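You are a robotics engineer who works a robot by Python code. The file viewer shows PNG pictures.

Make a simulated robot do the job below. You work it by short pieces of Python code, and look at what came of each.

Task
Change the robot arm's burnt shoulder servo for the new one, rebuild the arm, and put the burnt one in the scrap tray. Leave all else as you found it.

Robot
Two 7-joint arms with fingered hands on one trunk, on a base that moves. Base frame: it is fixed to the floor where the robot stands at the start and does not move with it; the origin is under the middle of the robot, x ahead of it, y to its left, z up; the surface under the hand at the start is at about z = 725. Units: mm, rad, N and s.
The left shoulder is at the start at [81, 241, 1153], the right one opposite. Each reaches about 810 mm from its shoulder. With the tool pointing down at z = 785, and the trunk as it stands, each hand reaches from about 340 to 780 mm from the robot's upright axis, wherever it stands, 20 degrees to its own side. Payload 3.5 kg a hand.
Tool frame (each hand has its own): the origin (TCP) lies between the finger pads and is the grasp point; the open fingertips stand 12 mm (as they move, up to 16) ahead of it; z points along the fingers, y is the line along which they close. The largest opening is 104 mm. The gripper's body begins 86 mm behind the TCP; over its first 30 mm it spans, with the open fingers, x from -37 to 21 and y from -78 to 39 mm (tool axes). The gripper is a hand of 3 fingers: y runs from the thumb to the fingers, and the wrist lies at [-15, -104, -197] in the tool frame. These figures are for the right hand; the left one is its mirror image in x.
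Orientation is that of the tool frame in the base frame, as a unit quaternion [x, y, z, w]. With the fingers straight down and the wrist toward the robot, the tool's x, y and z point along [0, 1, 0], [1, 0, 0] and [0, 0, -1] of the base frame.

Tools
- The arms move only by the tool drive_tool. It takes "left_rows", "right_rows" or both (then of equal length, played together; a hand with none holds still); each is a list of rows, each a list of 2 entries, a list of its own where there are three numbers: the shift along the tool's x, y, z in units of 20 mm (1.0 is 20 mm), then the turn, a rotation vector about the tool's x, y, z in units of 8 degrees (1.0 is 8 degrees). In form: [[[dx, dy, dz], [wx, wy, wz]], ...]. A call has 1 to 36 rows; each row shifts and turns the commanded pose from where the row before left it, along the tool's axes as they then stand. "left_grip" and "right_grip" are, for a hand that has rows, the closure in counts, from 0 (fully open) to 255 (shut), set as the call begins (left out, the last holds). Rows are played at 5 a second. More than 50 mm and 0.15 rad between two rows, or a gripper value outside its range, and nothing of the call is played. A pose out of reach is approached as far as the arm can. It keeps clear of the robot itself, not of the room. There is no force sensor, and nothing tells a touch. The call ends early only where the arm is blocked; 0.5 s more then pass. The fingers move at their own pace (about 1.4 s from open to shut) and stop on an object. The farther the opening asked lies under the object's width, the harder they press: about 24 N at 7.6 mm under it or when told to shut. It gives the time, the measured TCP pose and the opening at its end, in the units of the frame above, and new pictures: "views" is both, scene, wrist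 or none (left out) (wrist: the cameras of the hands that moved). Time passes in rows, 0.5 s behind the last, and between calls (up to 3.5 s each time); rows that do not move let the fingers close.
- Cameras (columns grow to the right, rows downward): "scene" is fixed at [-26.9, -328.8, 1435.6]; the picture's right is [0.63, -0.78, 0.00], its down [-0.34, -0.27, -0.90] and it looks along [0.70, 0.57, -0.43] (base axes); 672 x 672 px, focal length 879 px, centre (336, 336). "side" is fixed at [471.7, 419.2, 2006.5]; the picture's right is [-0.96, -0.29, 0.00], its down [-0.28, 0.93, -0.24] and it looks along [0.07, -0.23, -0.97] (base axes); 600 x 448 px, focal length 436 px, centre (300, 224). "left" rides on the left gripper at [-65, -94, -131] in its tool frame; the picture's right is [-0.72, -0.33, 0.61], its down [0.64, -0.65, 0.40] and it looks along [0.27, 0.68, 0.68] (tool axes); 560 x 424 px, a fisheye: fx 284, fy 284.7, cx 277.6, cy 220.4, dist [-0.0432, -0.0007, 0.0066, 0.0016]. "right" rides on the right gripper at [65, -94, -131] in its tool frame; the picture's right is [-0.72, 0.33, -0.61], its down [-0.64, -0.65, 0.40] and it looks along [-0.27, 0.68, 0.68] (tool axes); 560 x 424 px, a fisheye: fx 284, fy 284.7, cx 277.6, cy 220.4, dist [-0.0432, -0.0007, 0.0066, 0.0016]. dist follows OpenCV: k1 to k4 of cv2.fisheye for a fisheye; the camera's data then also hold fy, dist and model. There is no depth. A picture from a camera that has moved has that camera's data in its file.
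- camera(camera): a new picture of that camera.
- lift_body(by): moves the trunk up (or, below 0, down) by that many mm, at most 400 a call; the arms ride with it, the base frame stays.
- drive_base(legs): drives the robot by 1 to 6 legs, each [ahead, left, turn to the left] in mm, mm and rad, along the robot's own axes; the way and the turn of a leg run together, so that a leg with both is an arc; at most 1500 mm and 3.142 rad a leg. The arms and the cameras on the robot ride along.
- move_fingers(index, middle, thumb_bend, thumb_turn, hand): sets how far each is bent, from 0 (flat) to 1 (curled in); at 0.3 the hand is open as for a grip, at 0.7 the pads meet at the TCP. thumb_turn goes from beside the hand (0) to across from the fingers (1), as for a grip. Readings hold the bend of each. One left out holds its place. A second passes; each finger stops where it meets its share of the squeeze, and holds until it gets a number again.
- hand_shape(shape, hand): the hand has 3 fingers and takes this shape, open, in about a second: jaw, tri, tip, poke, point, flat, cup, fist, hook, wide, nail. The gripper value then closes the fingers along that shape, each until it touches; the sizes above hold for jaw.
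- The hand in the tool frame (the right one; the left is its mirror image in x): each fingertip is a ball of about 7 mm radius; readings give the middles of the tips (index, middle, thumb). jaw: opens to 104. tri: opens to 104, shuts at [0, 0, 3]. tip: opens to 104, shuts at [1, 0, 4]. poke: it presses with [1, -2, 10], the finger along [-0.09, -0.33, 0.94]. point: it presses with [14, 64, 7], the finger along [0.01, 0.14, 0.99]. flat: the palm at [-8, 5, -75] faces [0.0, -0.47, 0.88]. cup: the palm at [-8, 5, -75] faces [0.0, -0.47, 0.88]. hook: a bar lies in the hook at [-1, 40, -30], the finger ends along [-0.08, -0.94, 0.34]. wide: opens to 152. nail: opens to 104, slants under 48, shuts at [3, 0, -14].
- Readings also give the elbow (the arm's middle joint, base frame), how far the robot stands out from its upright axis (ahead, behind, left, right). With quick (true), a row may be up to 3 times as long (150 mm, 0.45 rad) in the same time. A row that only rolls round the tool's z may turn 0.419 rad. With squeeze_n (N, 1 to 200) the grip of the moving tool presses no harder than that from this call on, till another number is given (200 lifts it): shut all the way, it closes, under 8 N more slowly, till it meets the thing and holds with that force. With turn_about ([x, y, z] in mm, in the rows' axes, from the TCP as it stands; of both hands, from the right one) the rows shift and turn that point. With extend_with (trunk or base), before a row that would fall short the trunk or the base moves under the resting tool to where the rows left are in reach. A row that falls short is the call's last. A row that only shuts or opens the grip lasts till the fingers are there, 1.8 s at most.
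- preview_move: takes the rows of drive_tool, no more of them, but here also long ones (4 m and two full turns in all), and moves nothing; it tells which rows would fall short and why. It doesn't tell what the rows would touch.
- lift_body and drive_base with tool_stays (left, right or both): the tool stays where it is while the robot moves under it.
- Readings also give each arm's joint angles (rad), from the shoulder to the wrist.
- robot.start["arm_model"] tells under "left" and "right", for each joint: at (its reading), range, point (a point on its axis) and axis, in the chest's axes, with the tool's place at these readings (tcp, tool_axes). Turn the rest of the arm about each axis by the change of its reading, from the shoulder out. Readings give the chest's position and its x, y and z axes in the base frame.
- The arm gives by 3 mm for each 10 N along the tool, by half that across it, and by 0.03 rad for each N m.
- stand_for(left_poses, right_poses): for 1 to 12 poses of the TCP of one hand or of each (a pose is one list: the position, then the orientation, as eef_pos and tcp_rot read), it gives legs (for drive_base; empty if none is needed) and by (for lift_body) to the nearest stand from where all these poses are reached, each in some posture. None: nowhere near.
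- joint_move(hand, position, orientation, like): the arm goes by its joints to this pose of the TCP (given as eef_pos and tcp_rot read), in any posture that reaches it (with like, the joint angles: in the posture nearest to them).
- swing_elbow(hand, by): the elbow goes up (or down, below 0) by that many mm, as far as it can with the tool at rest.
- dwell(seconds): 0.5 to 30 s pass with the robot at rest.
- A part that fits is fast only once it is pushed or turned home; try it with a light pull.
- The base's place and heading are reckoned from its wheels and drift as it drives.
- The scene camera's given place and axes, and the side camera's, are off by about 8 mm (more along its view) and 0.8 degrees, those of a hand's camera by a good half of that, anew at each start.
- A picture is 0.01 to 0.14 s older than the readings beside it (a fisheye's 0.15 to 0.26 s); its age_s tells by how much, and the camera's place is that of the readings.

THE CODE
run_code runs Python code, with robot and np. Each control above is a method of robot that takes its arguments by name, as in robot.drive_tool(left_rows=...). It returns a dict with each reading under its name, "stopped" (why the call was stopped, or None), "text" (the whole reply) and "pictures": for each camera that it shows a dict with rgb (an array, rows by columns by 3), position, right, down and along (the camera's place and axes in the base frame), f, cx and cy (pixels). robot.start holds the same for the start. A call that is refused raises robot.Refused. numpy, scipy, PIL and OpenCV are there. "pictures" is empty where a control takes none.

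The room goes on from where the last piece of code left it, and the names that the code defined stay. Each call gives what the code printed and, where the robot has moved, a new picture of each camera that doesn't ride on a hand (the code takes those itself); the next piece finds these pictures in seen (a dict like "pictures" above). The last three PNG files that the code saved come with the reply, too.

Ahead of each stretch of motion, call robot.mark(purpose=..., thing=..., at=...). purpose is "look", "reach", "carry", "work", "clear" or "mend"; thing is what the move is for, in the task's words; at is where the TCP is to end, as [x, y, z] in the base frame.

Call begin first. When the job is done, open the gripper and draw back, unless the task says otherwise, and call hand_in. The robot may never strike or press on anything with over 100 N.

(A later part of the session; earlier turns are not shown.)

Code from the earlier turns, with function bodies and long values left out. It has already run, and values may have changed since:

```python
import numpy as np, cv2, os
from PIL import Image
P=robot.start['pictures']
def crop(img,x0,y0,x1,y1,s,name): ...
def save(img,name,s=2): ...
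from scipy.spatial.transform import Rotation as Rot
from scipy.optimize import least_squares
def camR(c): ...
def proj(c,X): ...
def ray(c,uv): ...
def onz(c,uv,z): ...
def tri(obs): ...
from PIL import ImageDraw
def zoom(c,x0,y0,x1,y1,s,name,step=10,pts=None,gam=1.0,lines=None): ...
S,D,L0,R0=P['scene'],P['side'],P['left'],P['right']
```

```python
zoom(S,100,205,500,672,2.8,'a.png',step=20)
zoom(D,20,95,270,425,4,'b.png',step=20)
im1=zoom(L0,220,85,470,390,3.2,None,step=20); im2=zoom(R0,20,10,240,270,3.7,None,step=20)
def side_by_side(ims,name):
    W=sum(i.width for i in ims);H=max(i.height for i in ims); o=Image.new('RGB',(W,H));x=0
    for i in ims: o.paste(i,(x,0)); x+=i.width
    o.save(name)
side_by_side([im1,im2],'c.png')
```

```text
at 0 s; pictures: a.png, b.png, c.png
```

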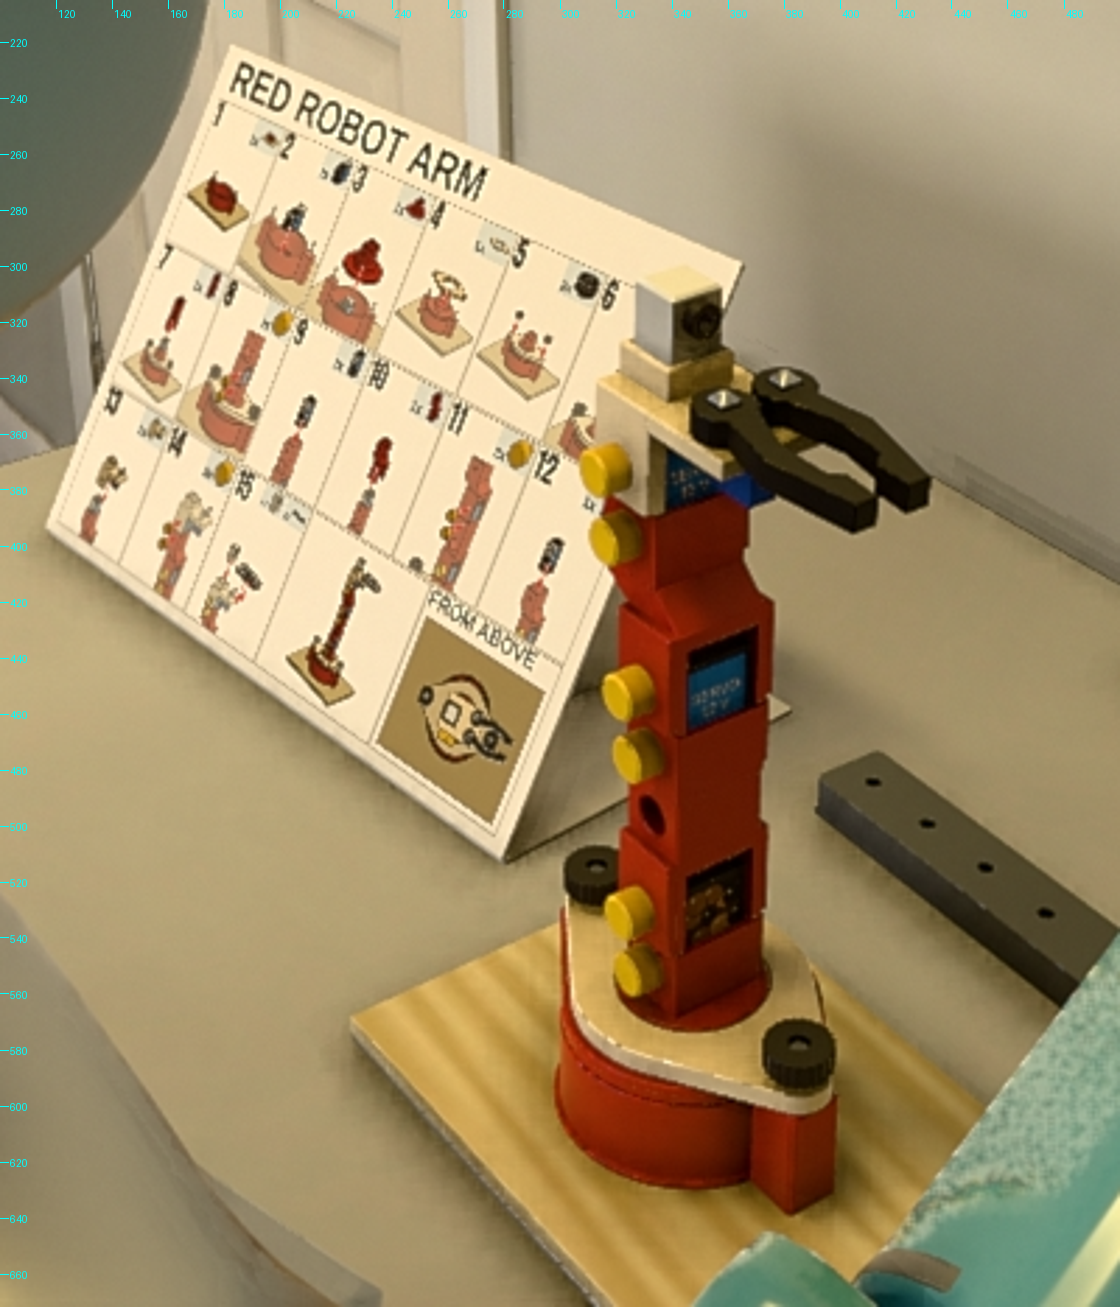

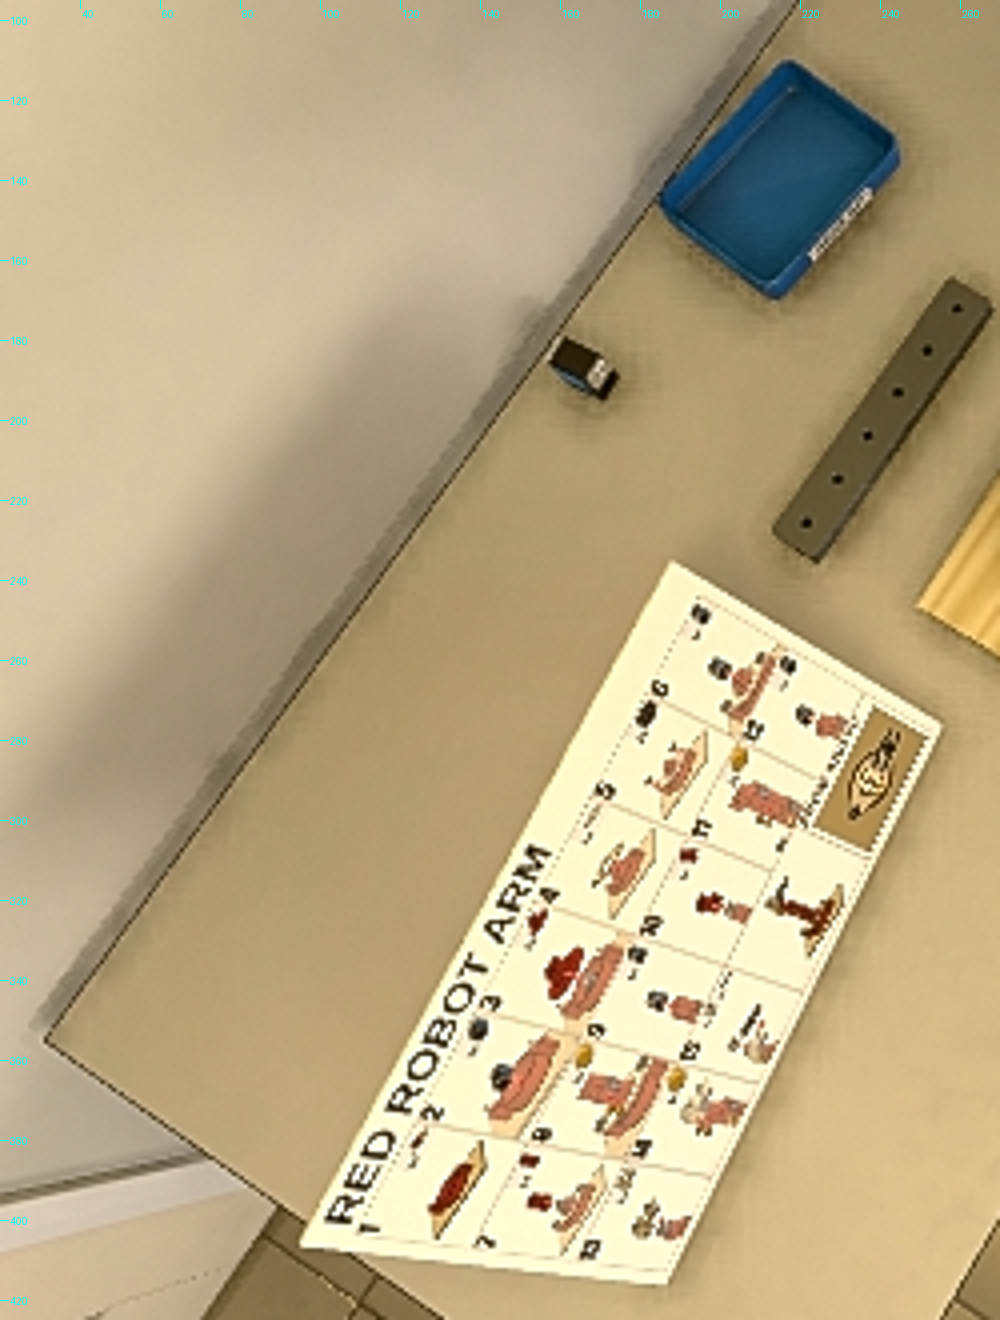

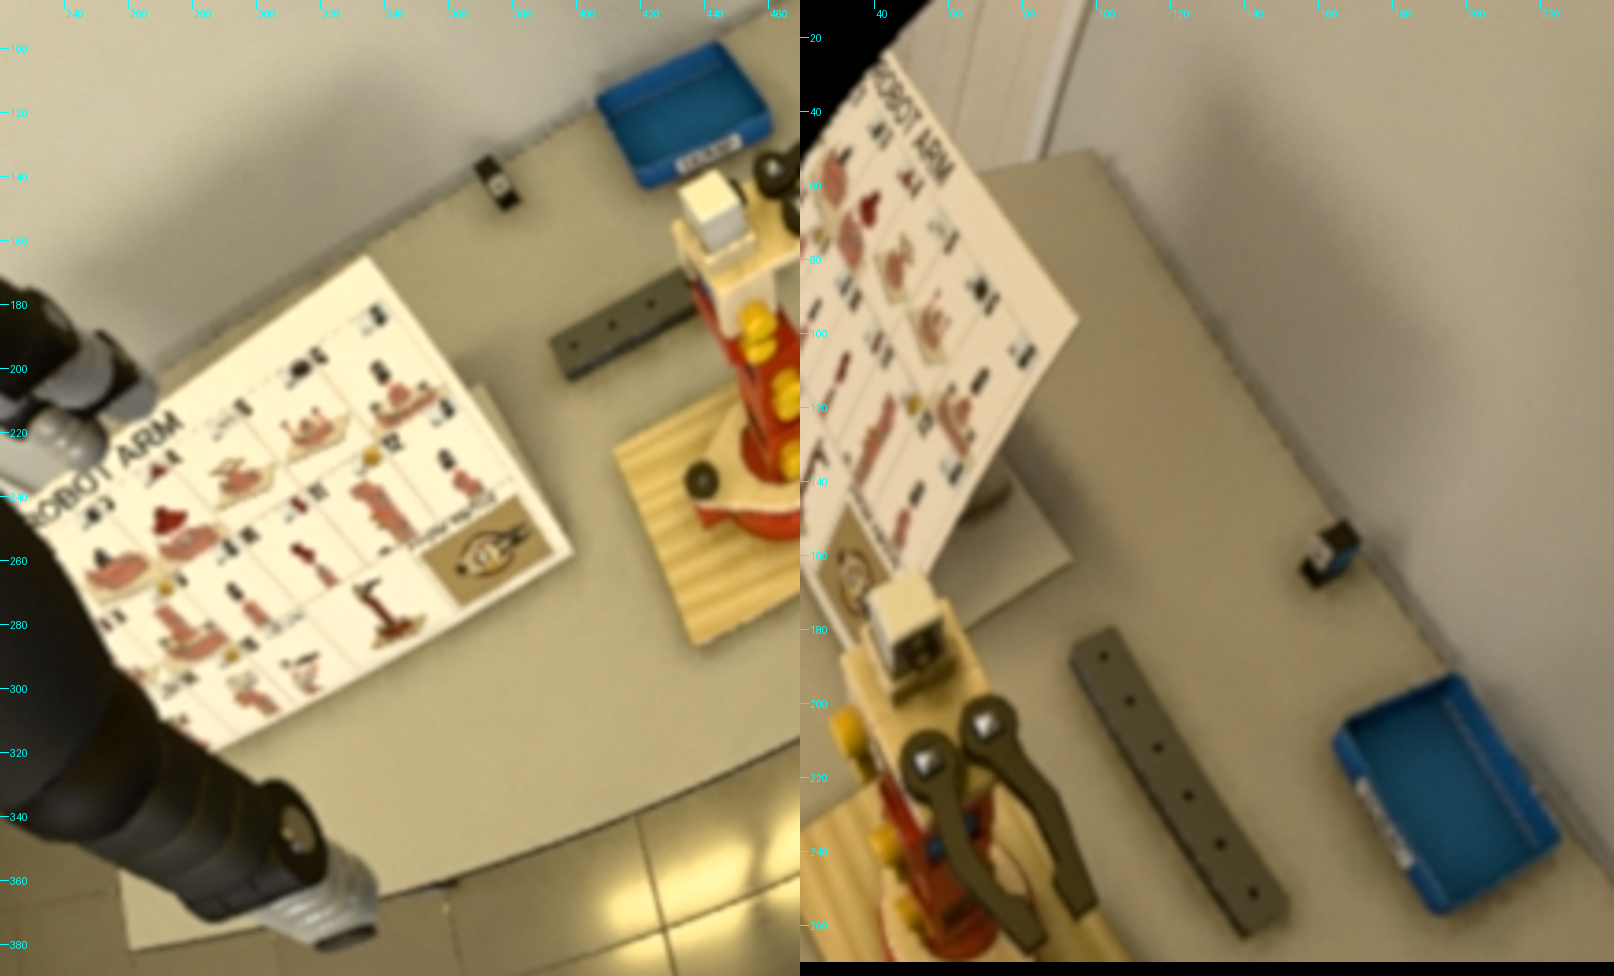

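```python
def z2(o,s,p): return (o[0]+p[0]/s,o[1]+p[1]/s)
PICS={'S':('scene',S),'D':('side',D),'L0':('left',L0),'R0':('right',R0)}
OBS=[]
def add(pic,name,uv,sig=0.5): OBS.append((pic,name,np.array(uv,float),sig))
for n,p in dict(h1=(174,686),h2=(236,598),h3=(296,511),h4=(356,425),h5=(415,341),h6=(474,257),nA=(671,813),nB=(864,503),pf=(773,317),pn=(853,361),bFL=(391,851),bNR=(1141,560)).items(): add('D',n,z2((200,140),8,p),0.4 if n[0]=='h' else 0.7)
for n,p in dict(h1=(135,580),h2=(220,536),h3=(303,490),nA=(416,877),nB=(740,688),pf=(572,190),pn=(637,272),bFL=(218,808),bFR=(736,513),bNR=(968,915),bNL=(402,1238)).items(): add('L0',n,z2((380,110),7,p),0.4 if n[0]=='h' else 0.7)
for n,p in dict(h1=(663,308),h2=(710,386),h3=(759,468),h4=(812,552),h5=(868,637),h6=(926,724),nB=(508,915),pf=(457,428),pn=(352,493),bNL=(82,655),bNR=(425,1235),bFR=(780,940)).items(): add('R0',n,z2((0,140),6.5,p),0.4 if n[0]=='h' else 0.7)
for n,p in dict(nA=(200,447),nB=(633,825),h1=(791,266)).items(): add('S',n,z2((280,440),6,p),0.5)
for n,p in dict(pn=(410,375),pf=(540,330)).items(): add('S',n,z2((290,285),6,p),0.7)
for n,p in dict(h2=(927,823),h3=(985,867),h4=(1046,912),bNL=(350,1019),cTL=(231,44),cTR=(742,262),cBR=(503,853),cBL=(46,523),cFoot=(791,710),y11=(519,454),y8=(281,322),y14=(223,472),k5=(586,286)).items(): add('S',n,z2((100,205),2.8,p),0.7)
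for n,p in dict(cTL=(300,1245),cTR=(672,561),cBR=(943,724),cBL=(668,1285),y11=(738,758),y8=(583,1055),y14=(677,1078),k5=(646,714),tFL=(45,1040)).items(): add('D',n,z2((20,95),4,p),0.7)
for n,p in dict(cTR=(367,254),cBR=(574,552),y11=(371,457),y8=(165,586),y14=(231,655),k5=(301,369),cFoot=(483,383)).items(): add('L0',n,z2((220,85),3.2,p),0.7)
for n,p in dict(cTR=(1080,319),y11=(912,402),k5=(980,288),cFoot=(1073,561),tFL=(1093,149)).items(): add('R0',n,z2((20,10),3.7,(p[0]-800,p[1])),0.7)
CAL={k:np.zeros(6) for k in ['scene','side','left','right']}
def corr(c,d):
    R=camR(c); R2=R@Rot.from_rotvec(d[3:]).as_matrix(); o=dict(c)
    o['position']=np.array(c['position'])+R@d[:3]; o['right'],o['down'],o['along']=R2.T; return o
def C(name): k,c=PICS[name]; return corr(c,CAL[k])
def BA(extra=None,verbose=True):
    global CAL,PT
    names=sorted({o[1] for o in OBS}); names=[n for n in names if sum(o[1]==n for o in OBS)>1]
    ks=['scene','side','left','right']
    X0=[tri([(C(o[0]),o[2]) for o in OBS if o[1]==n])[0] for n in names]
    sg={'scene':[5,5,8,.009,.009,.009],'side':[5,5,8,.009,.009,.009],'left':[3,3,4,.005,.005,.005],'right':[3,3,4,.005,.005,.005]}
    ob=[o for o in OBS if o[1] in names]
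    def f(x):
        cal={k:x[6*i:6*i+6]*sg[k] for i,k in enumerate(ks)}; pt={n:x[24+3*i:27+3*i] for i,n in enumerate(names)}
        cs={p:corr(PICS[p][1],cal[PICS[p][0]]) for p in {o[0] for o in ob}}
        r=[(proj(cs[o[0]],pt[o[1]])[0]-o[2])/o[3] for o in ob]+[x[:24]]
        if extra: r.append(np.array(extra(pt,cal)))
        return np.concatenate(r)
    s=least_squares(f,np.r_[np.concatenate([CAL[k]/sg[k] for k in ks]),np.concatenate(X0)],loss='soft_l1',f_scale=2)
    x=s.x; CAL={k:x[6*i:6*i+6]*sg[k] for i,k in enumerate(ks)}; PT={n:x[24+3*i:27+3*i] for i,n in enumerate(names)}
    if verbose:
        for k in ks: print(k,CAL[k][:3],np.degrees(CAL[k][3:]))
        for n in names: print(n,PT[n],[(o[0],np.round(proj(C(o[0]),PT[n])[0]-o[2],1).tolist()) for o in ob if o[1]==n])
    return s
def ex(pt,cal):
    r=[(pt['h%d'%i][2]-pt['h1'][2])/0.3 for i in range(2,7)]+[(pt['nA'][2]-pt['nB'][2])/0.5,(pt['pf'][2]-pt['pn'][2])/0.5]
    r+=[(pt[n][2]-pt['bNL'][2])/0.5 for n in ['bNR','bFL','bFR']]+[(pt['cTL'][2]-pt['cTR'][2])/0.5,(pt['cBL'][2]-pt['cBR'][2])/0.5]
    return r
s=BA(ex)
```

```text
scene [ 3.61  1.25 -8.28] [ 0.06  0.14 -0.31]
side [ 3.52 -0.01  4.29] [ 0.08 -0.36  0.52]
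left [0.71 0.49 5.41] [-0.21  0.25  0.16]
right [ 0.57 -2.41 -4.93] [ 0.   -0.09 -0.02]
bFL [692.39 224.04 748.59] [('D', [0.1, -0.0]), ('L0', [-0.1, -0.1])]
bFR [630.96  -6.13 748.62] [('L0', [-0.4, 0.2]), ('R0', [0.2, 0.3])]
bNL [518.14 266.76 748.6 ] [('L0', [-0.1, -0.0]), ('R0', [-0.6, 0.1]), ('S', [0.2, 0.0])]
bNR [459.11  38.78 748.58] [('D', [-0.1, -0.5]), ('L0', [-0.1, 0.1]), ('R0', [-0.2, 0.0])]
cBL [710.99 710.73 742.59] [('S', [-0.5, 0.2]), ('D', [-0.7, -0.6])]
cBR [647.85 299.63 742.55] [('S', [-0.4, 0.0]), ('D', [-0.0, -0.3]), ('L0', [-0.1, -0.5])]
cFoot [835.27 271.13 736.75] [('S', [0.0, 0.1]), ('L0', [0.2, -0.1]), ('R0', [-0.1, -0.3])]
cTL [858.01 689.81 997.19] [('S', [-0.1, 0.1]), ('D', [-0.1, -0.1])]
cTR [794.4  277.79 997.16] [('S', [0.2, -0.1]), ('D', [0.1, 0.1]), ('L0', [-0.1, -0.0]), ('R0', [-0.2, 0.1])]
h1 [787.5  188.71 755.75] [('D', [0.0, -0.1]), ('L0', [0.2, 0.2]), ('R0', [0.1, -0.1]), ('S', [0.0, -0.1])]
h2 [776.58 150.87 755.76] [('D', [-0.1, 0.0]), ('L0', [0.1, 0.1]), ('R0', [-0.1, 0.0]), ('S', [0.2, -0.1])]
h3 [765.73 112.73 755.74] [('D', [-0.1, 0.1]), ('L0', [0.2, 0.1]), ('R0', [0.0, -0.0]), ('S', [0.1, -0.3])]
h4 [754.67  74.52 755.76] [('D', [-0.0, 0.1]), ('R0', [0.0, 0.0]), ('S', [0.0, 0.1])]
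h5 [743.73  36.53 755.76] [('D', [-0.0, 0.1]), ('R0', [0.0, 0.0])]
h6 [732.43  -1.56 755.76] [('D', [0.0, 0.2]), ('R0', [0.1, 0.0])]
k5 [788.01 365.82 962.56] [('S', [0.1, -0.0]), ('D', [0.2, 0.2]), ('L0', [-0.1, 0.0]), ('R0', [0.1, 0.0])]
nA [591.68 194.18 818.24] [('D', [-0.1, -0.2]), ('L0', [-0.3, -0.5]), ('S', [-0.2, 0.1])]
nB [558.39  67.98 818.22] [('D', [0.1, -0.1]), ('L0', [0.1, -0.2]), ('R0', [-0.1, -0.1]), ('S', [-0.0, 0.0])]
pf [ 578.1    98.22 1074.94] [('D', [0.4, -0.1]), ('L0', [-0.1, 0.1]), ('R0', [0.1, -0.2]), ('S', [0.0, 0.2])]
pn [ 552.86  104.6  1074.88] [('D', [0.3, -0.1]), ('L0', [-0.2, -0.2]), ('R0', [-0.1, -0.1]), ('S', [0.0, -0.0])]
tFL [1186.46  688.9   730.48] [('D', [-0.1, -0.1]), ('R0', [-0.2, 0.0])]
y11 [745.2  372.35 887.26] [('S', [0.1, -0.2]), ('D', [0.1, 0.4]), ('L0', [0.1, 0.2]), ('R0', [0.2, 0.3])]
y14 [732.36 576.13 813.12] [('S', [-0.0, 0.0]), ('D', [0.1, 0.2]), ('L0', [0.1, -0.3])]
y8 [775.34 569.59 888.55] [('S', [0.3, -0.0]), ('D', [0.2, 0.1]), ('L0', [-0.1, 0.2])]
at 0 s; pictures: none, as the robot has not moved
```

```python
O=(PT['nA']+PT['nB'])/2; O[2]=0
bb=PT['nA']-PT['nB']; bb[2]=0; bb/=np.linalg.norm(bb); aa=np.array([bb[1],-bb[0],0]); print(O,aa,np.degrees(np.arctan2(aa[1],aa[0])))
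print('board dir',np.degrees(np.arctan2(*(PT['bFL']-PT['bNL'])[1::-1])),np.degrees(np.arctan2(*(PT['bFL']-PT['bFR'])[1::-1]))-90, 'pivots',np.degrees(np.arctan2(*(PT['pf']-PT['pn'])[1::-1])))
def loc(X): X=np.array(X)-O; return np.array([X@aa,X@bb,X[2]])
def glo(a,b,z): return O+a*aa+b*bb+np.array([0,0,z])
def onplane(c,uv,n,p0):
    d=ray(c,uv); return c['position']+d*((np.array(p0)-c['position'])@n)/(d@n)
cS=C('S');cD=C('D')
print('pivots',loc(PT['pf']),loc(PT['pn']))
for n,p in dict(up=z2((280,440),6,(245,553)),lo=z2((280,440),6,(267,682)),el_lo=z2((280,440),6,(263,222)),el_up=z2((280,440),6,(240,88)),wr_lo=z2((290,285),6,(153,685)),wr_up=z2((290,285),6,(133,538))).items():
    print(n,loc(onplane(cS,p,bb,O)))
print('hole',loc(onplane(cS,z2((280,440),6,(317,337)),bb,O)))
zp=806
for n,p in dict(sock_near_bot=(372,768),sock_far_bot=(552,680),sock_near_top=(372,640),sock_far_top=(553,558),fork_near_bot=(358,640),fork_far_bot=(562,543),fork_near_top=(355,453),fork_far_top=(562,360),win_tl=(392,470),win_tr=(533,408),link_near=(375,300),link_far=(550,280)).items():
    print(n,[loc(onplane(cS,z2((280,440),6,p),bb,O-bb*w)) for w in (13,14,15,16)])
# servo
zt=PT['cFoot'][2]-1
for n,p in dict(bl=(215,500),bn=(345,570),br=(478,492)).items(): print(n,onz(cS,z2((490,400),10,p),zt))
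print('table edge',onz(cD,(465,65),zt),onz(cD,(258,423),zt))
print('back edge',onz(cD,z2((20,95),4,(45,1040)),zt),onz(cD,z2((20,95),4,(798,0)),zt))
print('tray',[onz(cD,z2((20,95),4,p),zt+30) for p in [(787,58),(893,138),(765,285),(658,200)]])
```

```text
[575.04 131.08   0.  ] [ 0.97 -0.26  0.  ] -14.777021913304917
board dir -13.77549361082412 -14.941265174338284 pivots -14.201526241531237
pivots [  11.34  -30.99 1074.94] [ -14.69  -31.26 1074.88]
up [-35.66   0.   851.44]
lo [-30.9    0.   820.65]
el_lo [-31.77   0.   919.62]
el_up [-36.5   -0.   948.49]
wr_lo [ -41.69   -0.   1014.23]
wr_up [ -45.43    0.   1042.28]
hole [-20.24  -0.   890.92]
sock_near_bot [array([-17.04, -13.  , 803.2 ]), array([-17.8 , -14.  , 804.27]), array([-18.56, -15.  , 805.34]), array([-19.31, -16.  , 806.41])]
sock_far_bot [array([ 24.17, -13.  , 803.1 ]), array([ 23.34, -14.  , 804.17]), array([ 22.52, -15.  , 805.24]), array([ 21.69, -16.  , 806.31])]
sock_near_top [array([-17.36, -13.  , 832.14]), array([-18.12, -14.  , 833.17]), array([-18.88, -15.  , 834.19]), array([-19.63, -16.  , 835.21])]
sock_far_top [array([ 23.55, -13.  , 831.24]), array([ 22.73, -14.  , 832.26]), array([ 21.9 , -15.  , 833.28]), array([ 21.07, -16.  , 834.3 ])]
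fork_near_bot [array([-20.46, -13.  , 833.62]), array([-21.21, -14.  , 834.64]), array([-21.97, -15.  , 835.66]), array([-22.72, -16.  , 836.68])]
fork_far_bot [array([ 25.56, -13.  , 833.69]), array([ 24.73, -14.  , 834.71]), array([ 23.9 , -15.  , 835.72]), array([ 23.07, -16.  , 836.74])]
fork_near_top [array([-21.51, -13.  , 874.7 ]), array([-22.26, -14.  , 875.65]), array([-23.01, -15.  , 876.6 ]), array([-23.75, -16.  , 877.55])]
fork_far_top [array([ 24.28, -13.  , 874.66]), array([ 23.45, -14.  , 875.61]), array([ 22.62, -15.  , 876.55]), array([ 21.8, -16. , 877.5])]
win_tl [array([-13.4 , -13.  , 867.45]), array([-14.17, -14.  , 868.41]), array([-14.93, -15.  , 869.37]), array([-15.69, -16.  , 870.33])]
win_tr [array([ 17.93, -13.  , 866.99]), array([ 17.11, -14.  , 867.95]), array([ 16.3 , -15.  , 868.91]), array([ 15.48, -16.  , 869.87])]
link_near [array([-17.53, -13.  , 905.12]), array([-18.29, -14.  , 906.01]), array([-19.05, -15.  , 906.91]), array([-19.8 , -16.  , 907.81])]
link_far [array([ 21.  , -13.  , 893.21]), array([ 20.18, -14.  , 894.13]), array([ 19.36, -15.  , 895.05]), array([ 18.53, -16.  , 895.96])]
bl [974.   140.14 735.75]
bn [969.56 116.74 735.75]
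br [1000.3   111.48  735.75]
table edge [ 202.18 -554.68  735.75] [521.13 674.52 735.75]
back edge [1183.09  687.99  735.75] [ 941.66 -225.57  735.75]
tray [array([ 922.19, -160.02,  765.75]), array([ 820.88, -118.33,  765.75]), array([875.88,  24.11, 765.75]), array([977.87, -18.56, 765.75])]
at 0 s; pictures: none, as the robot has not moved
```

```python
ez=np.array([0,0,1.])
def frame(y,z):
    z=np.array(z,float); z/=np.linalg.norm(z); y=np.array(y,float); y-=z*(y@z); y/=np.linalg.norm(y); return np.c_[np.cross(y,z),y,z]
def Rv(ax,deg): ax=np.array(ax,float); return Rot.from_rotvec(ax/np.linalg.norm(ax)*np.radians(deg)).as_matrix()
def pose(p,R): return [list(map(float,p)),Rot.from_matrix(R).as_quat().tolist()]
def pose7(p,R): return list(map(float,p))+Rot.from_matrix(R).as_quat().tolist()
print('robot',loc([3.6,-.7,0]),'Lsh',loc([81,241,1153]),'Rsh',loc([81,-241,1153]))
print('servo',loc([987,126,736]),'back edge',loc([1183,688,736]),loc([941.7,-225.6,736]),'front',loc([202,-555,0]),loc([521,674.5,0]))
for i in range(1,7): print(loc(PT['h%d'%i]))
Rpin=frame(bb,aa)
Rdown=frame(aa,-ez)
sets={'pin':[pose7(glo(-30,0,821),Rpin),pose7(glo(-100,0,821),Rpin)],
'rack':[pose7(glo(190,30,780),Rdown)],
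'rack_b':[pose7(glo(190,30,780),frame(bb,-ez))],
'servo_down':[pose7(glo(400,100,775),Rdown)],
'servo45':[pose7(glo(400,100,775),Rv(bb,45)@Rpin)],
'servo30':[pose7(glo(400,100,775),Rv(bb,30)@Rpin)]}
for k,v in sets.items():
    try: print(k,robot.stand_for(left_poses=v))
    except Exception as e: print(k,'ERR',e)
try: print('all',robot.stand_for(left_poses=sets['pin']+sets['rack']+sets['servo45']))
except Exception as e: print('ERR',e)
```

```text
robot [-518.93 -273.17    0.  ] Lsh [-505.74  -19.72 1153.  ] Rsh [-382.8  -485.78 1153.  ]
servo [399.63 100.16 736.  ] back edge [445.81 693.57 736.  ] [ 445.51 -251.36  736.  ] front [-185.71 -758.53    0.  ] [-190.86  511.67    0.  ]
[190.73 109.92 755.75]
[189.83  70.54 755.76]
[189.06  30.9  755.74]
[188.12  -8.87 755.76]
[187.23 -48.39 755.76]
[186.02 -88.11 755.76]
pin {'stopped': None, 'text': 'legs: []\nby: 0.0', 'legs': [], 'by': 0.0, 'pictures': {}}
rack {'stopped': None, 'text': 'legs: [[75.0, 0.0, 0.0]]\nby: -200.0', 'legs': [[75.0, 0.0, 0.0]], 'by': -200.0, 'pictures': {}}
rack_b {'stopped': None, 'text': 'legs: [[225.0, 0.0, 0.0]]\nby: -100.0', 'legs': [[225.0, 0.0, 0.0]], 'by': -100.0, 'pictures': {}}
servo_down {'stopped': None, 'text': 'legs: [[225.0, 0.0, 0.0], [0.0, 0.0, -0.524]]\nby: -100.0', 'legs': [[225.0, 0.0, 0.0], [0.0, 0.0, -0.524]], 'by': -100.0, 'pictures': {}}
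servo45 {'stopped': None, 'text': 'legs: [[225.0, 0.0, 0.0], [0.0, 0.0, -0.262]]\nby: -100.0', 'legs': [[225.0, 0.0, 0.0], [0.0, 0.0, -0.262]], 'by': -100.0, 'pictures': {}}
servo30 {'stopped': None, 'text': 'legs: [[225.0, 0.0, 0.0], [0.0, 0.0, -0.262]]\nby: -100.0', 'legs': [[225.0, 0.0, 0.0], [0.0, 0.0, -0.262]], 'by': -100.0, 'pictures': {}}
all {'stopped': None, 'text': 'legs: [[150.0, -75.0, 0.0], [0.0, 0.0, -0.524]]\nby: -100.0', 'legs': [[150.0, -75.0, 0.0], [0.0, 0.0, -0.524]], 'by': -100.0, 'pictures': {}}
at 0 s; pictures: scene, side
```

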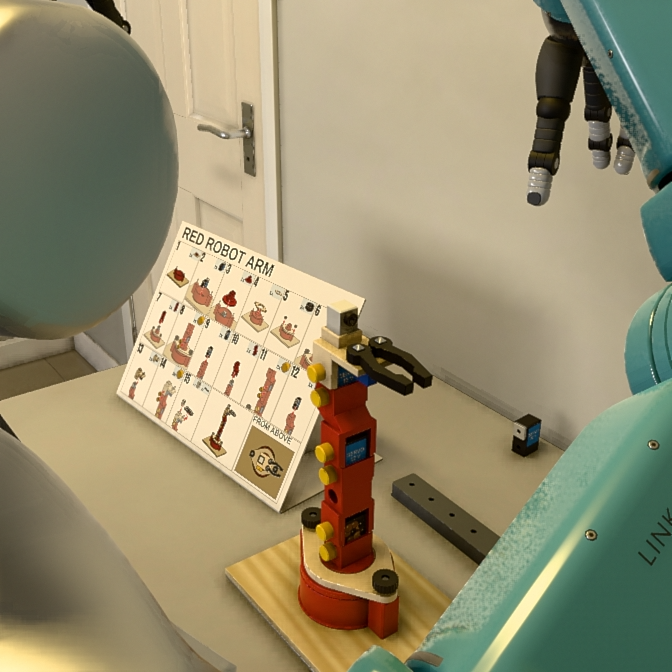

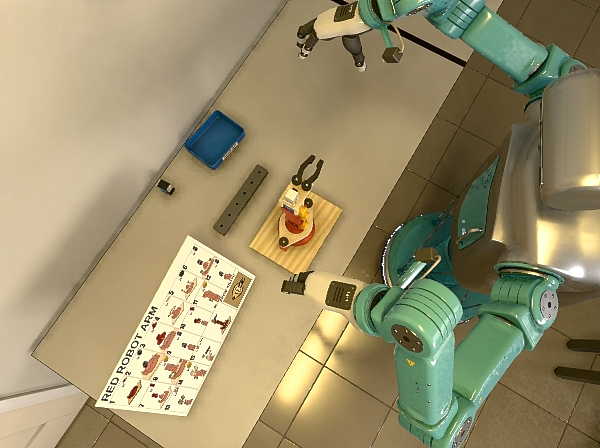

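```python
pts=[]
lines=[]
for z,r in [(0,240),(730,150),(730,200)]:
    lines.append(proj(cD,[[3.6+r*np.cos(t),-.7+r*np.sin(t),z] for t in np.linspace(0,2*np.pi,60)]))
lines.append(proj(cD,[[3.6,-.7,0],[3.6,-.7,1300]]))
zoom(D,330,0,600,448,3,'a.png',step=20,gam=0.7,lines=lines)
zoom(L0,300,230,560,424,4,'b.png',step=20,gam=0.7)
```

```text
at 0 s; pictures: a.png, b.png
```

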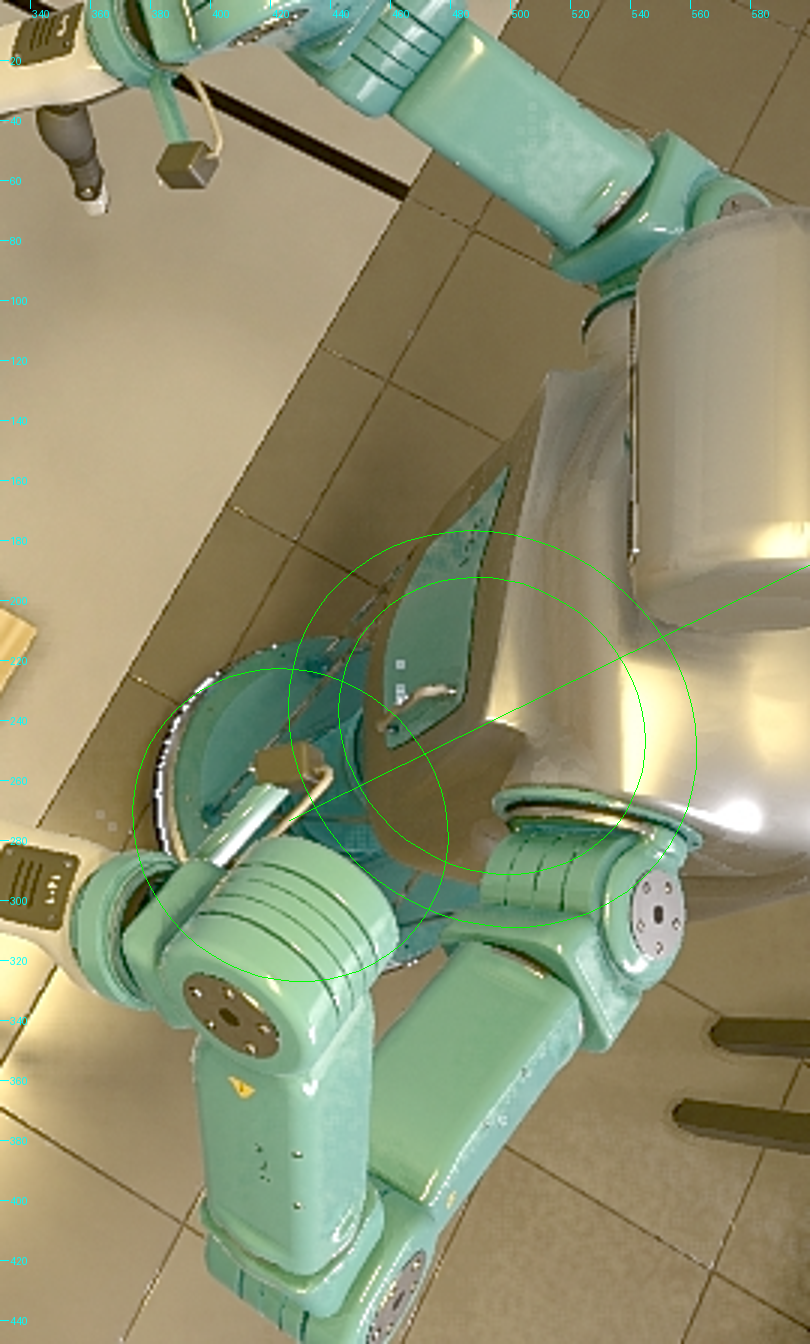

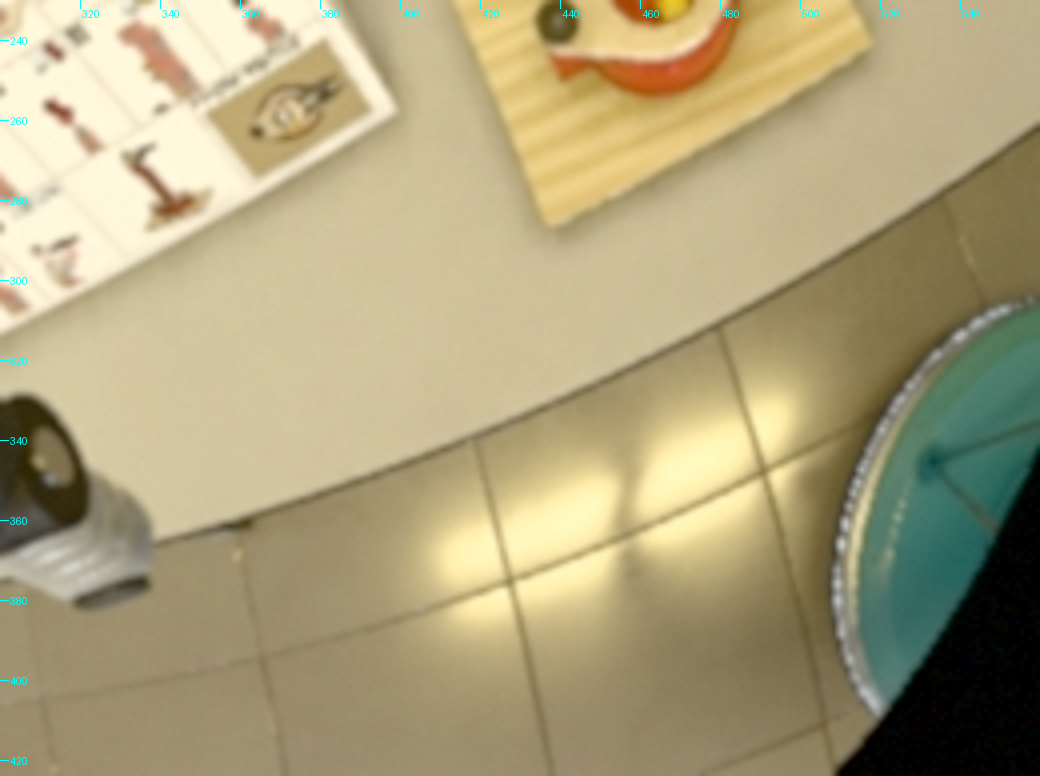

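```python
AM=robot.start['arm_model']
def rod(ax,t):
    x,y,z=ax; c,s=np.cos(t),np.sin(t); Cc=1-c
    return np.array([[c+x*x*Cc,x*y*Cc-z*s,x*z*Cc+y*s],[y*x*Cc+z*s,c+y*y*Cc,y*z*Cc-x*s],[z*x*Cc-y*s,z*y*Cc+x*s,c+z*z*Cc]])
MOD={}
for h in ['left','right']:
    m=AM[h]; ax=np.array(m['axis']); ax/=np.linalg.norm(ax,axis=1)[:,None]
    Rt=np.array(m['tool_axes']).T; u,s_,vt=np.linalg.svd(Rt)
    MOD[h]=dict(at=np.array(m['at']),rng=np.array(m['range']),pt=np.array(m['point']),ax=ax,tcp=np.array(m['tcp']),R=u@vt)
def fk(h,q,full=False):
    m=MOD[h]; R=np.eye(3); t=np.zeros(3); P_=[];A_=[]
    for i in range(7):
        P_.append(R@m['pt'][i]+t); A_.append(R@m['ax'][i])
        Ri=rod(m['ax'][i],q[i]-m['at'][i]); t=t+R@(m['pt'][i]-Ri@m['pt'][i]); R=R@Ri
    p=R@m['tcp']+t; Rr=R@m['R']
    return (p,Rr,np.array(P_),np.array(A_)) if full else (p,Rr)
def ik(h,p,R,q0,it=60,null=None):
    q=np.array(q0,float); rng=MOD[h]['rng']
    for k in range(it):
        pp,RR,P_,A_=fk(h,q,True)
        e=np.r_[(p-pp)/300,Rot.from_matrix(R@RR.T).as_rotvec()]
        J=np.r_[np.cross(A_,pp-P_).T/300,A_.T]
        Ji=J.T@np.linalg.inv(J@J.T+1e-4*np.eye(6)); dq=Ji@e
        if null is not None and k<it-8: dq+=(np.eye(7)-Ji@J)@null(q)
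        n=np.abs(dq).max()
        if n>0.4: dq*=0.4/n
        q=np.clip(q+dq,rng[:,0],rng[:,1])
        if n<1e-4 and np.linalg.norm(e)<1e-3: break
    pp,RR=fk(h,q); return q,np.linalg.norm(p-pp)+300*np.linalg.norm(Rot.from_matrix(R@RR.T).as_rotvec())
CH0=np.array(robot.start['chest position']); CR0=np.array(robot.start['chest axes']).T
def chest_at(xy,hd,by=0):
    Rz=rod([0,0,1],hd); return np.r_[xy,0]+Rz@(CH0-np.array([3.6,-.7,0]))+[0,0,by],Rz@CR0
def sols(h,p,R,ch,n=12,seed=0):
    rs=np.random.RandomState(seed); out=[]; rng=MOD[h]['rng']; pc=ch[1].T@(p-ch[0]); Rc=ch[1].T@R
    mid=rng.mean(1); half=(rng[:,1]-rng[:,0])/2
    for i in range(n):
        q,e=ik(h,pc,Rc,rs.uniform(rng[:,0],rng[:,1])*0.6+mid*0.4,null=lambda q:-0.3*((q-mid)/half)**3)
        if e<1 and not any(np.abs(q-o[0]).max()<0.15 for o in out):
            P_=fk(h,q,True)[2]; out.append((q,np.minimum(q-rng[:,0],rng[:,1]-q).min(),ch[0]+ch[1]@P_[3],ch[0]+ch[1]@P_[5]))
    return sorted(out,key=lambda o:-o[1])
hd0=np.arctan2(aa[1],aa[0])
PR={'pin':(glo(-30,0,821),Rv(bb,10)@Rpin),'pinout':(glo(-95,0,821),Rv(bb,10)@Rpin),'rack':(glo(187,-60,780),Rv(ez,-45)@Rv(bb,100)@Rpin),
    'sock':(glo(0,0,853),Rv(bb,50)@Rpin),'new':(glo(400,100,775),Rv(bb,50)@Rpin),'tray':(glo(364,-111,790),Rv(bb,50)@Rpin)}
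PL={'hold':(glo(0,0,895),frame(aa,-bb))}
for (ar,br,hd,by) in [(-390,130,15,-50),(-400,150,25,-100)]:
    ch=chest_at(glo(ar,br,0)[:2],hd0+np.radians(hd),by); print('STAND',ar,br,hd,by,'Rsh',loc(ch[0]+ch[1]@[20,-240.5,0]))
    for h,PP in (('right',PR),('left',PL)):
        for k,(p,R) in PP.items():
            so=sols(h,p,R,ch,8)
            for o in so[:2]: print(h,k,o[0],'m%.2f'%o[1],'el',loc(o[2]).round(),'wr',loc(o[3]).round())
            if not so: print(h,k,'none')
```

```text
STAND -390 130 15 -50 Rsh [-252.64  -82.39 1102.48]
right pin [-0.07  1.27 -1.19  2.51 -1.49 -1.01  0.41] m0.00 el [-198. -357.  988.] wr [-222. -104.  870.]
right pin [-0.9   0.38 -0.03  2.51 -1.01  0.07 -0.31] m0.00 el [-448. -251.  944.] wr [-222. -104.  870.]
right pinout [-1.15  0.31 -0.08  2.51 -0.26  0.26 -1.22] m0.00 el [-492. -240. 1004.] wr [-287. -104.  870.]
right rack [ 0.62  1.05 -0.49  1.68  1.4  -1.03 -0.2 ] m0.83 el [ -97. -304.  966.] wr [ 148. -169.  972.]
right rack [ 0.54  0.94 -0.3   1.68  1.31 -1.15 -0.23] m0.83 el [-103. -289.  939.] wr [ 148. -169.  972.]
right sock none
right new [ 1.39  0.42 -1.41  0.65 -1.17  0.53  1.42] m0.62 el [  34. -106. 1009.] wr [285.  -4. 936.]
right new [ 1.34  0.41 -1.23  0.65 -1.35  0.58  1.45] m0.62 el [  31. -105.  999.] wr [285.  -4. 936.]
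right tray [ 1.23  0.94 -1.19  0.97 -1.02  0.71  1.15] m0.93 el [ -21. -256. 1014.] wr [ 249. -215.  951.]
right tray [ 0.91  0.71 -0.31  0.97  1.43 -1.04 -1.9 ] m0.93 el [ -31. -219.  948.] wr [ 249. -215.  951.]
left hold [ 0.57  0.12 -1.19  1.84  0.09 -0.3   1.89] m0.53 el [-258.  425.  827.] wr [-104.  197.  880.]
left hold [ 0.37  0.02 -0.99  1.84  0.57 -0.38  1.22] m0.43 el [-299.  386.  810.] wr [-104.  197.  880.]
STAND -400 150 25 -100 Rsh [-227.85  -35.31 1052.48]
right pin none
right pinout none
right rack [-0.02  1.18  0.28  1.8   1.52 -1.13 -0.24] m0.72 el [-103. -288.  941.] wr [ 148. -169.  972.]
right rack [-0.3   2.14 -0.33  1.8   0.21  0.34  1.72] m0.43 el [ -32. -231. 1177.] wr [ 148. -169.  972.]
right sock none
right new [ 1.4   0.88 -1.37  1.08 -1.37  0.54  1.73] m1.05 el [  47. -144.  985.] wr [285.  -4. 936.]
right new [ 1.28  0.85 -1.13  1.08 -1.53  0.63  1.75] m1.05 el [  42. -141.  965.] wr [285.  -4. 936.]
right tray [ 1.09  1.3  -1.04  1.14 -0.93  0.75  1.18] m1.10 el [ -24. -253. 1000.] wr [ 249. -215.  951.]
right tray [ 0.65  0.96 -0.    1.14  1.51 -1.13 -1.82] m0.87 el [ -28. -216.  913.] wr [ 249. -215.  951.]
left hold [ 0.56 -0.16 -1.13  1.72  0.54 -0.45  1.36] m0.24 el [-290.  384.  785.] wr [-104.  197.  880.]
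left hold [ 0.53 -0.17 -1.11  1.72 -2.57  0.47 -1.84] m0.23 el [-294.  379.  783.] wr [-104.  197.  880.]
at 0 s; pictures: none, as the robot has not moved
```

```python
import time
def best(h,p,R,ch,q0):
    rng=MOD[h]['rng']; mid=rng.mean(1); half=(rng[:,1]-rng[:,0])/2
    q,e=ik(h,ch[1].T@(p-ch[0]),ch[1].T@R,q0,it=40,null=lambda q:-0.3*((q-mid)/half)**3)
    P_=fk(h,q,True)[2]
    return q,(np.minimum(q-rng[:,0],rng[:,1]-q).min() if e<1 else -1),loc(ch[0]+ch[1]@P_[3])
PR['sock']=(glo(0,0,853),Rv(bb,45)@Rpin); PR['sockup']=(glo(0,0,900),Rv(bb,45)@Rpin); PR['new']=(glo(400,100,775),Rv(bb,45)@Rpin); PR['tray']=(glo(364,-111,790),Rv(bb,45)@Rpin)
PR['rack']=(glo(187,-50,780),Rv(ez,-60)@Rv(bb,100)@Rpin)
q0=np.array([0.3,0.8,-1.0,2.0,-1.0,-0.3,0.5]); qr=np.array([0.62,1.05,-0.49,1.68,1.4,-1.03,-0.2]); ql=np.array([0.57,0.12,-1.19,1.84,0.09,-0.3,1.89])
t0=time.time()
for ar,br,hd in [(-410,130,15),(-410,200,15),(-410,280,15),(-420,200,30),(-440,150,30),(-410,280,0)]:
    for by in [-150,-50,50,120]:
        ch=chest_at(glo(ar,br,0)[:2],hd0+np.radians(hd),by)
        print(ar,br,hd,by,loc(ch[0]+ch[1]@[20,-240.5,0]).round(),' '.join('%s %.2f'%(k,best('right',*PR[k],ch,qr if k=='rack' else q0)[1]) for k in PR),'hold %.2f'%best('left',*PL['hold'],ch,ql)[1])
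print(time.time()-t0)
```

```text
-410 130 15 -150 [-273.  -82. 1002.] pin -1.00 pinout -1.00 rack 0.68 sock -1.00 new 0.72 tray 1.03 sockup -1.00 hold 0.36
-410 130 15 -50 [-273.  -82. 1102.] pin 0.01 pinout -1.00 rack 0.78 sock -1.00 new 0.44 tray 0.84 sockup -1.00 hold 0.43
-410 130 15 50 [-273.  -82. 1202.] pin 0.40 pinout 0.39 rack 1.00 sock 0.04 new -1.00 tray -1.00 sockup -1.00 hold 0.49
-410 130 15 120 [-273.  -82. 1272.] pin 0.71 pinout 0.70 rack 1.14 sock 0.28 new -1.00 tray -1.00 sockup 0.12 hold 0.42
-410 200 15 -150 [-273.  -12. 1002.] pin -1.00 pinout -1.00 rack 0.77 sock -1.00 new 0.85 tray 0.83 sockup -1.00 hold 0.17
-410 200 15 -50 [-273.  -12. 1102.] pin 0.08 pinout 0.06 rack 0.86 sock -1.00 new 0.55 tray 0.58 sockup -1.00 hold 0.23
-410 200 15 50 [-273.  -12. 1202.] pin 0.45 pinout 0.44 rack 1.08 sock 0.10 new -1.00 tray -1.00 sockup -1.00 hold 0.27
-410 200 15 120 [-273.  -12. 1272.] pin 0.76 pinout 0.75 rack 1.15 sock 0.33 new -1.00 tray -1.00 sockup 0.17 hold 0.18
-410 280 15 -150 [-273.   68. 1002.] pin -1.00 pinout -1.00 rack 0.91 sock -1.00 new 0.80 tray -1.00 sockup -1.00 hold -1.00
-410 280 15 -50 [-273.   68. 1102.] pin 0.23 pinout 0.21 rack 1.02 sock 0.04 new 0.46 tray -1.00 sockup -1.00 hold -1.00
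-410 280 15 50 [-273.   68. 1202.] pin 0.58 pinout 0.57 rack 1.07 sock 0.25 new -1.00 tray -1.00 sockup 0.14 hold -1.00
-410 280 15 120 [-273.   68. 1272.] pin 0.82 pinout 0.70 rack 0.94 sock 0.46 new -1.00 tray -1.00 sockup 0.32 hold -1.00
-420 200 30 -150 [-232.   30. 1002.] pin -1.00 pinout -1.00 rack 0.67 sock -1.00 new 0.86 tray -1.00 sockup -1.00 hold -1.00
-420 200 30 -50 [-232.   30. 1102.] pin 0.13 pinout 0.15 rack 0.76 sock -1.00 new 0.98 tray 0.81 sockup -1.00 hold 0.06
-420 200 30 50 [-232.   30. 1202.] pin 0.50 pinout 0.49 rack 0.86 sock 0.10 new 0.47 tray -1.00 sockup -1.00 hold 0.01
-420 200 30 120 [-232.   30. 1272.] pin 0.66 pinout 0.55 rack 1.07 sock 0.33 new -1.00 tray -1.00 sockup 0.17 hold -1.00
-440 150 30 -150 [-252.  -20. 1002.] pin -1.00 pinout -1.00 rack 0.66 sock -1.00 new 0.73 tray 1.03 sockup -1.00 hold 0.12
-440 150 30 -50 [-252.  -20. 1102.] pin 0.05 pinout 0.06 rack 0.76 sock -1.00 new 0.81 tray 0.84 sockup -1.00 hold 0.18
-440 150 30 50 [-252.  -20. 1202.] pin 0.44 pinout 0.44 rack 0.97 sock 0.05 new -1.00 tray -1.00 sockup -1.00 hold 0.11
-440 150 30 120 [-252.  -20. 1272.] pin 0.74 pinout 0.67 rack 1.21 sock 0.29 new -1.00 tray -1.00 sockup 0.13 hold -1.00
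-410 280 0 -150 [-332.   39. 1002.] pin -1.00 pinout -1.00 rack 0.77 sock 0.05 new -1.00 tray -1.00 sockup 0.07 hold 0.12
-410 280 0 -50 [-332.   39. 1102.] pin 0.23 pinout 0.16 rack 0.89 sock 0.13 new -1.00 tray -1.00 sockup 0.07 hold 0.12
-410 280 0 50 [-332.   39. 1202.] pin 0.59 pinout 0.53 rack 0.92 sock 0.33 new -1.00 tray -1.00 sockup 0.22 hold 0.15
-410 280 0 120 [-332.   39. 1272.] pin 0.78 pinout 0.75 rack 0.50 sock 0.53 new -1.00 tray -1.00 sockup 0.39 hold 0.12
4.183895826339722
at 0 s; pictures: none, as the robot has not moved
```

```python
from scipy.interpolate import CubicSpline, PchipInterpolator
from scipy.spatial.transform import Slerp, RotationSpline
ST=dict(robot.start)
def meas(h,st=None):
    st=st or ST; return np.array(st[h+'_eef_pos'],float),Rot.from_quat(st[h+'_tcp_rot']).as_matrix()
CMD={h:meas(h) for h in ['left','right']}
def upd(r):
    for k,v in r.items():
        if k not in('pictures',): ST[k]=v
    return r
def path(start,wps,n=None,v=40,w=0.125,ease=True):
    ps=np.array([start[0]]+[p for p,_ in wps]); Rs=Rot.from_matrix(np.array([start[1]]+[R for _,R in wps]))
    seg=[max(np.linalg.norm(ps[i+1]-ps[i])/v,(Rs[i].inv()*Rs[i+1]).magnitude()/w,1e-3) for i in range(len(wps))]
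    T=np.r_[0,np.cumsum(seg)]
    fp=PchipInterpolator(T,ps) if len(wps)>1 else (lambda t:ps[0]+np.outer(t/T[-1],ps[1]-ps[0]))
    fr=Slerp(T,Rs)
    N=n or max(1,int(np.ceil(T[-1]+(2 if ease and T[-1]>1.5 else 0))))
    while True:
        k=np.arange(N)+.5; sp=np.minimum(1,np.minimum(k,N-k)/2.0) if ease else np.ones(N)
        t=np.clip(np.cumsum(sp)/sp.sum()*T[-1],0,T[-1]); P_=fp(t); R_=fr(t).as_matrix()
        out=list(zip(P_,R_)); rr=rows(start,out)
        if max(np.linalg.norm(r[0])*20 for r in rr)<49 and max(np.linalg.norm(r[1])*np.radians(8) for r in rr)<0.148: return out
        N+=1
def rows(start,seq):
    p,R=start; out=[]
    for p2,R2 in seq:
        out.append([(R.T@(p2-p)/20).tolist(),(Rot.from_matrix(R.T@R2).as_rotvec()/np.radians(8)).tolist()]); p,R=p2,R2
    return out
def chest(): return np.array(ST['chest position']),np.array(ST['chest axes']).T
def simulate(h,seq,ch,q):
    rng=MOD[h]['rng']; mid=rng.mean(1); half=(rng[:,1]-rng[:,0])/2; q=np.array(q)
    for i,(p,R) in enumerate(seq):
        q,e=ik(h,ch[1].T@(p-ch[0]),ch[1].T@R,q,it=12,null=lambda q:-0.1*((q-mid)/half)**3)
        P_=fk(h,q,True)[2]; print(i,loc(p).round(),q,'e%.0f'%e,'el',loc(ch[0]+ch[1]@P_[3]).round(),'wr',loc(ch[0]+ch[1]@P_[5]).round())
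    return q
shift=glo(-410,135,0)-np.array([3.6,-.7,0]); print('shift',shift)
RP=Rv(bb,10)@Rpin
RH=Rv(aa,15)@frame(aa,-bb); print(RH[:,2]@ez)
readyR=(glo(-130,0,870)-shift,RP); readyL=(glo(-100,190,930)-shift,RH)
print(readyR[0],readyL[0])
ch=chest_at([3.6,-.7],0.002,130)
sR=path(CMD['right'],[readyR]); sL=path(CMD['left'],[readyL])
print(len(sR),len(sL))
simulate('right',sR,ch,ST['right_joint angles']); simulate('left',sL,ch,ST['left_joint angles'])
```

```text
shift [209.43 366.89   0.  ]
-0.25881904510252074
[ 239.91 -202.65  870.  ] [317.38 -26.59 930.  ]
17 16
0 [  38. -219. 1262.] [ 1.76  0.36 -1.    1.68  0.98 -1.9   1.02] e0 el [ -80. -492. 1304.] wr [ -63. -259. 1458.]
1 [  23. -228. 1242.] [ 1.77  0.43 -1.09  1.83  0.99 -1.86  1.06] e0 el [ -81. -513. 1303.] wr [ -86. -265. 1434.]
2 [   5. -241. 1216.] [ 1.77  0.51 -1.19  2.02  0.97 -1.83  1.1 ] e0 el [ -83. -534. 1301.] wr [-117. -275. 1400.]
3 [ -14. -254. 1189.] [ 1.77  0.57 -1.29  2.18  0.91 -1.8   1.13] e0 el [ -86. -551. 1298.] wr [-148. -286. 1366.]
4 [ -33. -267. 1162.] [ 1.77  0.61 -1.4   2.34  0.81 -1.8   1.16] e0 el [ -89. -562. 1294.] wr [-178. -299. 1330.]
5 [ -52. -280. 1136.] [ 1.75  0.63 -1.53  2.47  0.67 -1.82  1.18] e0 el [ -90. -567. 1285.] wr [-207. -312. 1294.]
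6 [ -70. -293. 1109.] [ 1.71  0.63 -1.67  2.51  0.48 -1.87  1.18] e40 el [ -90. -567. 1271.] wr [-219. -319. 1254.]
7 [ -89. -305. 1083.] [ 1.64  0.62 -1.83  2.51  0.24 -1.94  1.15] e92 el [ -92. -567. 1249.] wr [-227. -326. 1207.]
8 [-108. -318. 1056.] [ 1.54  0.62 -2.01  2.51 -0.06 -2.01  1.06] e118 el [ -98. -569. 1218.] wr [-248. -341. 1155.]
9 [-126. -331. 1029.] [ 1.37  0.64 -2.14  2.51 -0.4  -2.01  0.9 ] e105 el [-115. -580. 1175.] wr [-281. -366. 1107.]
10 [-145. -344. 1003.] [ 1.18  0.69 -2.23  2.51 -0.72 -1.96  0.73] e73 el [-144. -603. 1137.] wr [-320. -395. 1075.]
11 [-164. -357.  976.] [ 0.98  0.78 -2.24  2.51 -0.99 -1.82  0.62] e18 el [-182. -635. 1110.] wr [-355. -421. 1058.]
12 [-183. -370.  950.] [ 0.78  0.86 -2.18  2.43 -1.2  -1.67  0.57] e0 el [-222. -665. 1098.] wr [-379. -443. 1029.]
13 [-201. -382.  923.] [ 0.6   0.92 -2.1   2.29 -1.38 -1.55  0.56] e0 el [-255. -685. 1092.] wr [-397. -466.  991.]
14 [-220. -395.  897.] [ 0.45  0.94 -2.02  2.14 -1.53 -1.47  0.59] e0 el [-283. -696. 1089.] wr [-415. -489.  955.]
15 [-234. -405.  877.] [ 0.32  0.95 -1.93  2.02 -1.65 -1.42  0.61] e0 el [-304. -702. 1086.] wr [-427. -507.  928.]
16 [-239. -408.  870.] [ 0.24  0.96 -1.84  1.98 -1.7  -1.37  0.63] e0 el [-317. -707. 1086.] wr [-431. -513.  919.]
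0 [-177.  170. 1292.] [ 1.98  1.28 -1.08  2.03  1.53 -1.7   0.74] e0 el [-476.  278. 1322.] wr [-283.  163. 1489.]
1 [-179.  148. 1272.] [ 1.92  1.31 -1.07  2.11  1.57 -1.62  0.81] e0 el [-485.  280. 1314.] wr [-286.  156. 1468.]
2 [-181.  120. 1246.] [ 1.84  1.36 -1.07  2.2   1.59 -1.5   0.89] e0 el [-497.  281. 1305.] wr [-290.  148. 1439.]
3 [-183.   92. 1219.] [ 1.75  1.4  -1.07  2.29  1.59 -1.36  0.97] e0 el [-509.  282. 1297.] wr [-295.  139. 1408.]
4 [-186.   64. 1193.] [ 1.66  1.44 -1.09  2.37  1.56 -1.21  1.04] e0 el [-518.  282. 1290.] wr [-298.  130. 1375.]
5 [-188.   36. 1167.] [ 1.56  1.46 -1.12  2.44  1.5  -1.06  1.11] e0 el [-523.  282. 1284.] wr [-301.  120. 1340.]
6 [-190.    7. 1140.] [ 1.45  1.46 -1.17  2.49  1.39 -0.91  1.2 ] e0 el [-523.  281. 1276.] wr [-304.  109. 1304.]
7 [-193.  -21. 1114.] [ 1.33  1.44 -1.22  2.51  1.23 -0.76  1.3 ] e8 el [-518.  281. 1265.] wr [-305.  100. 1265.]
8 [-195.  -49. 1088.] [ 1.2   1.39 -1.26  2.51  1.03 -0.64  1.42] e14 el [-508.  280. 1248.] wr [-306.   88. 1225.]
9 [-197.  -77. 1061.] [ 1.05  1.31 -1.28  2.51  0.8  -0.54  1.55] e0 el [-497.  276. 1223.] wr [-311.   71. 1186.]
10 [-200. -105. 1035.] [ 0.87  1.22 -1.27  2.46  0.58 -0.45  1.65] e0 el [-489.  267. 1189.] wr [-312.   55. 1144.]
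11 [-202. -134. 1009.] [ 0.7   1.11 -1.23  2.37  0.43 -0.36  1.7 ] e0 el [-487.  251. 1151.] wr [-313.   38. 1101.]
12 [-204. -162.  983.] [ 0.56  0.99 -1.19  2.26  0.34 -0.26  1.68] e0 el [-489.  229. 1113.] wr [-313.   19. 1057.]
13 [-207. -190.  956.] [ 0.46  0.87 -1.19  2.13  0.32 -0.13  1.63] e0 el [-491.  204. 1080.] wr [-314.   -1. 1012.]
14 [-208. -211.  937.] [ 0.42  0.78 -1.21  2.01  0.33 -0.02  1.58] e0 el [-489.  184. 1060.] wr [-313.  -18.  978.]
15 [-209. -218.  930.] [ 0.42  0.75 -1.22  1.97  0.35  0.02  1.55] e0 el [-488.  177. 1054.] wr [-313.  -24.  966.]
at 0 s; pictures: none, as the robot has not moved
```

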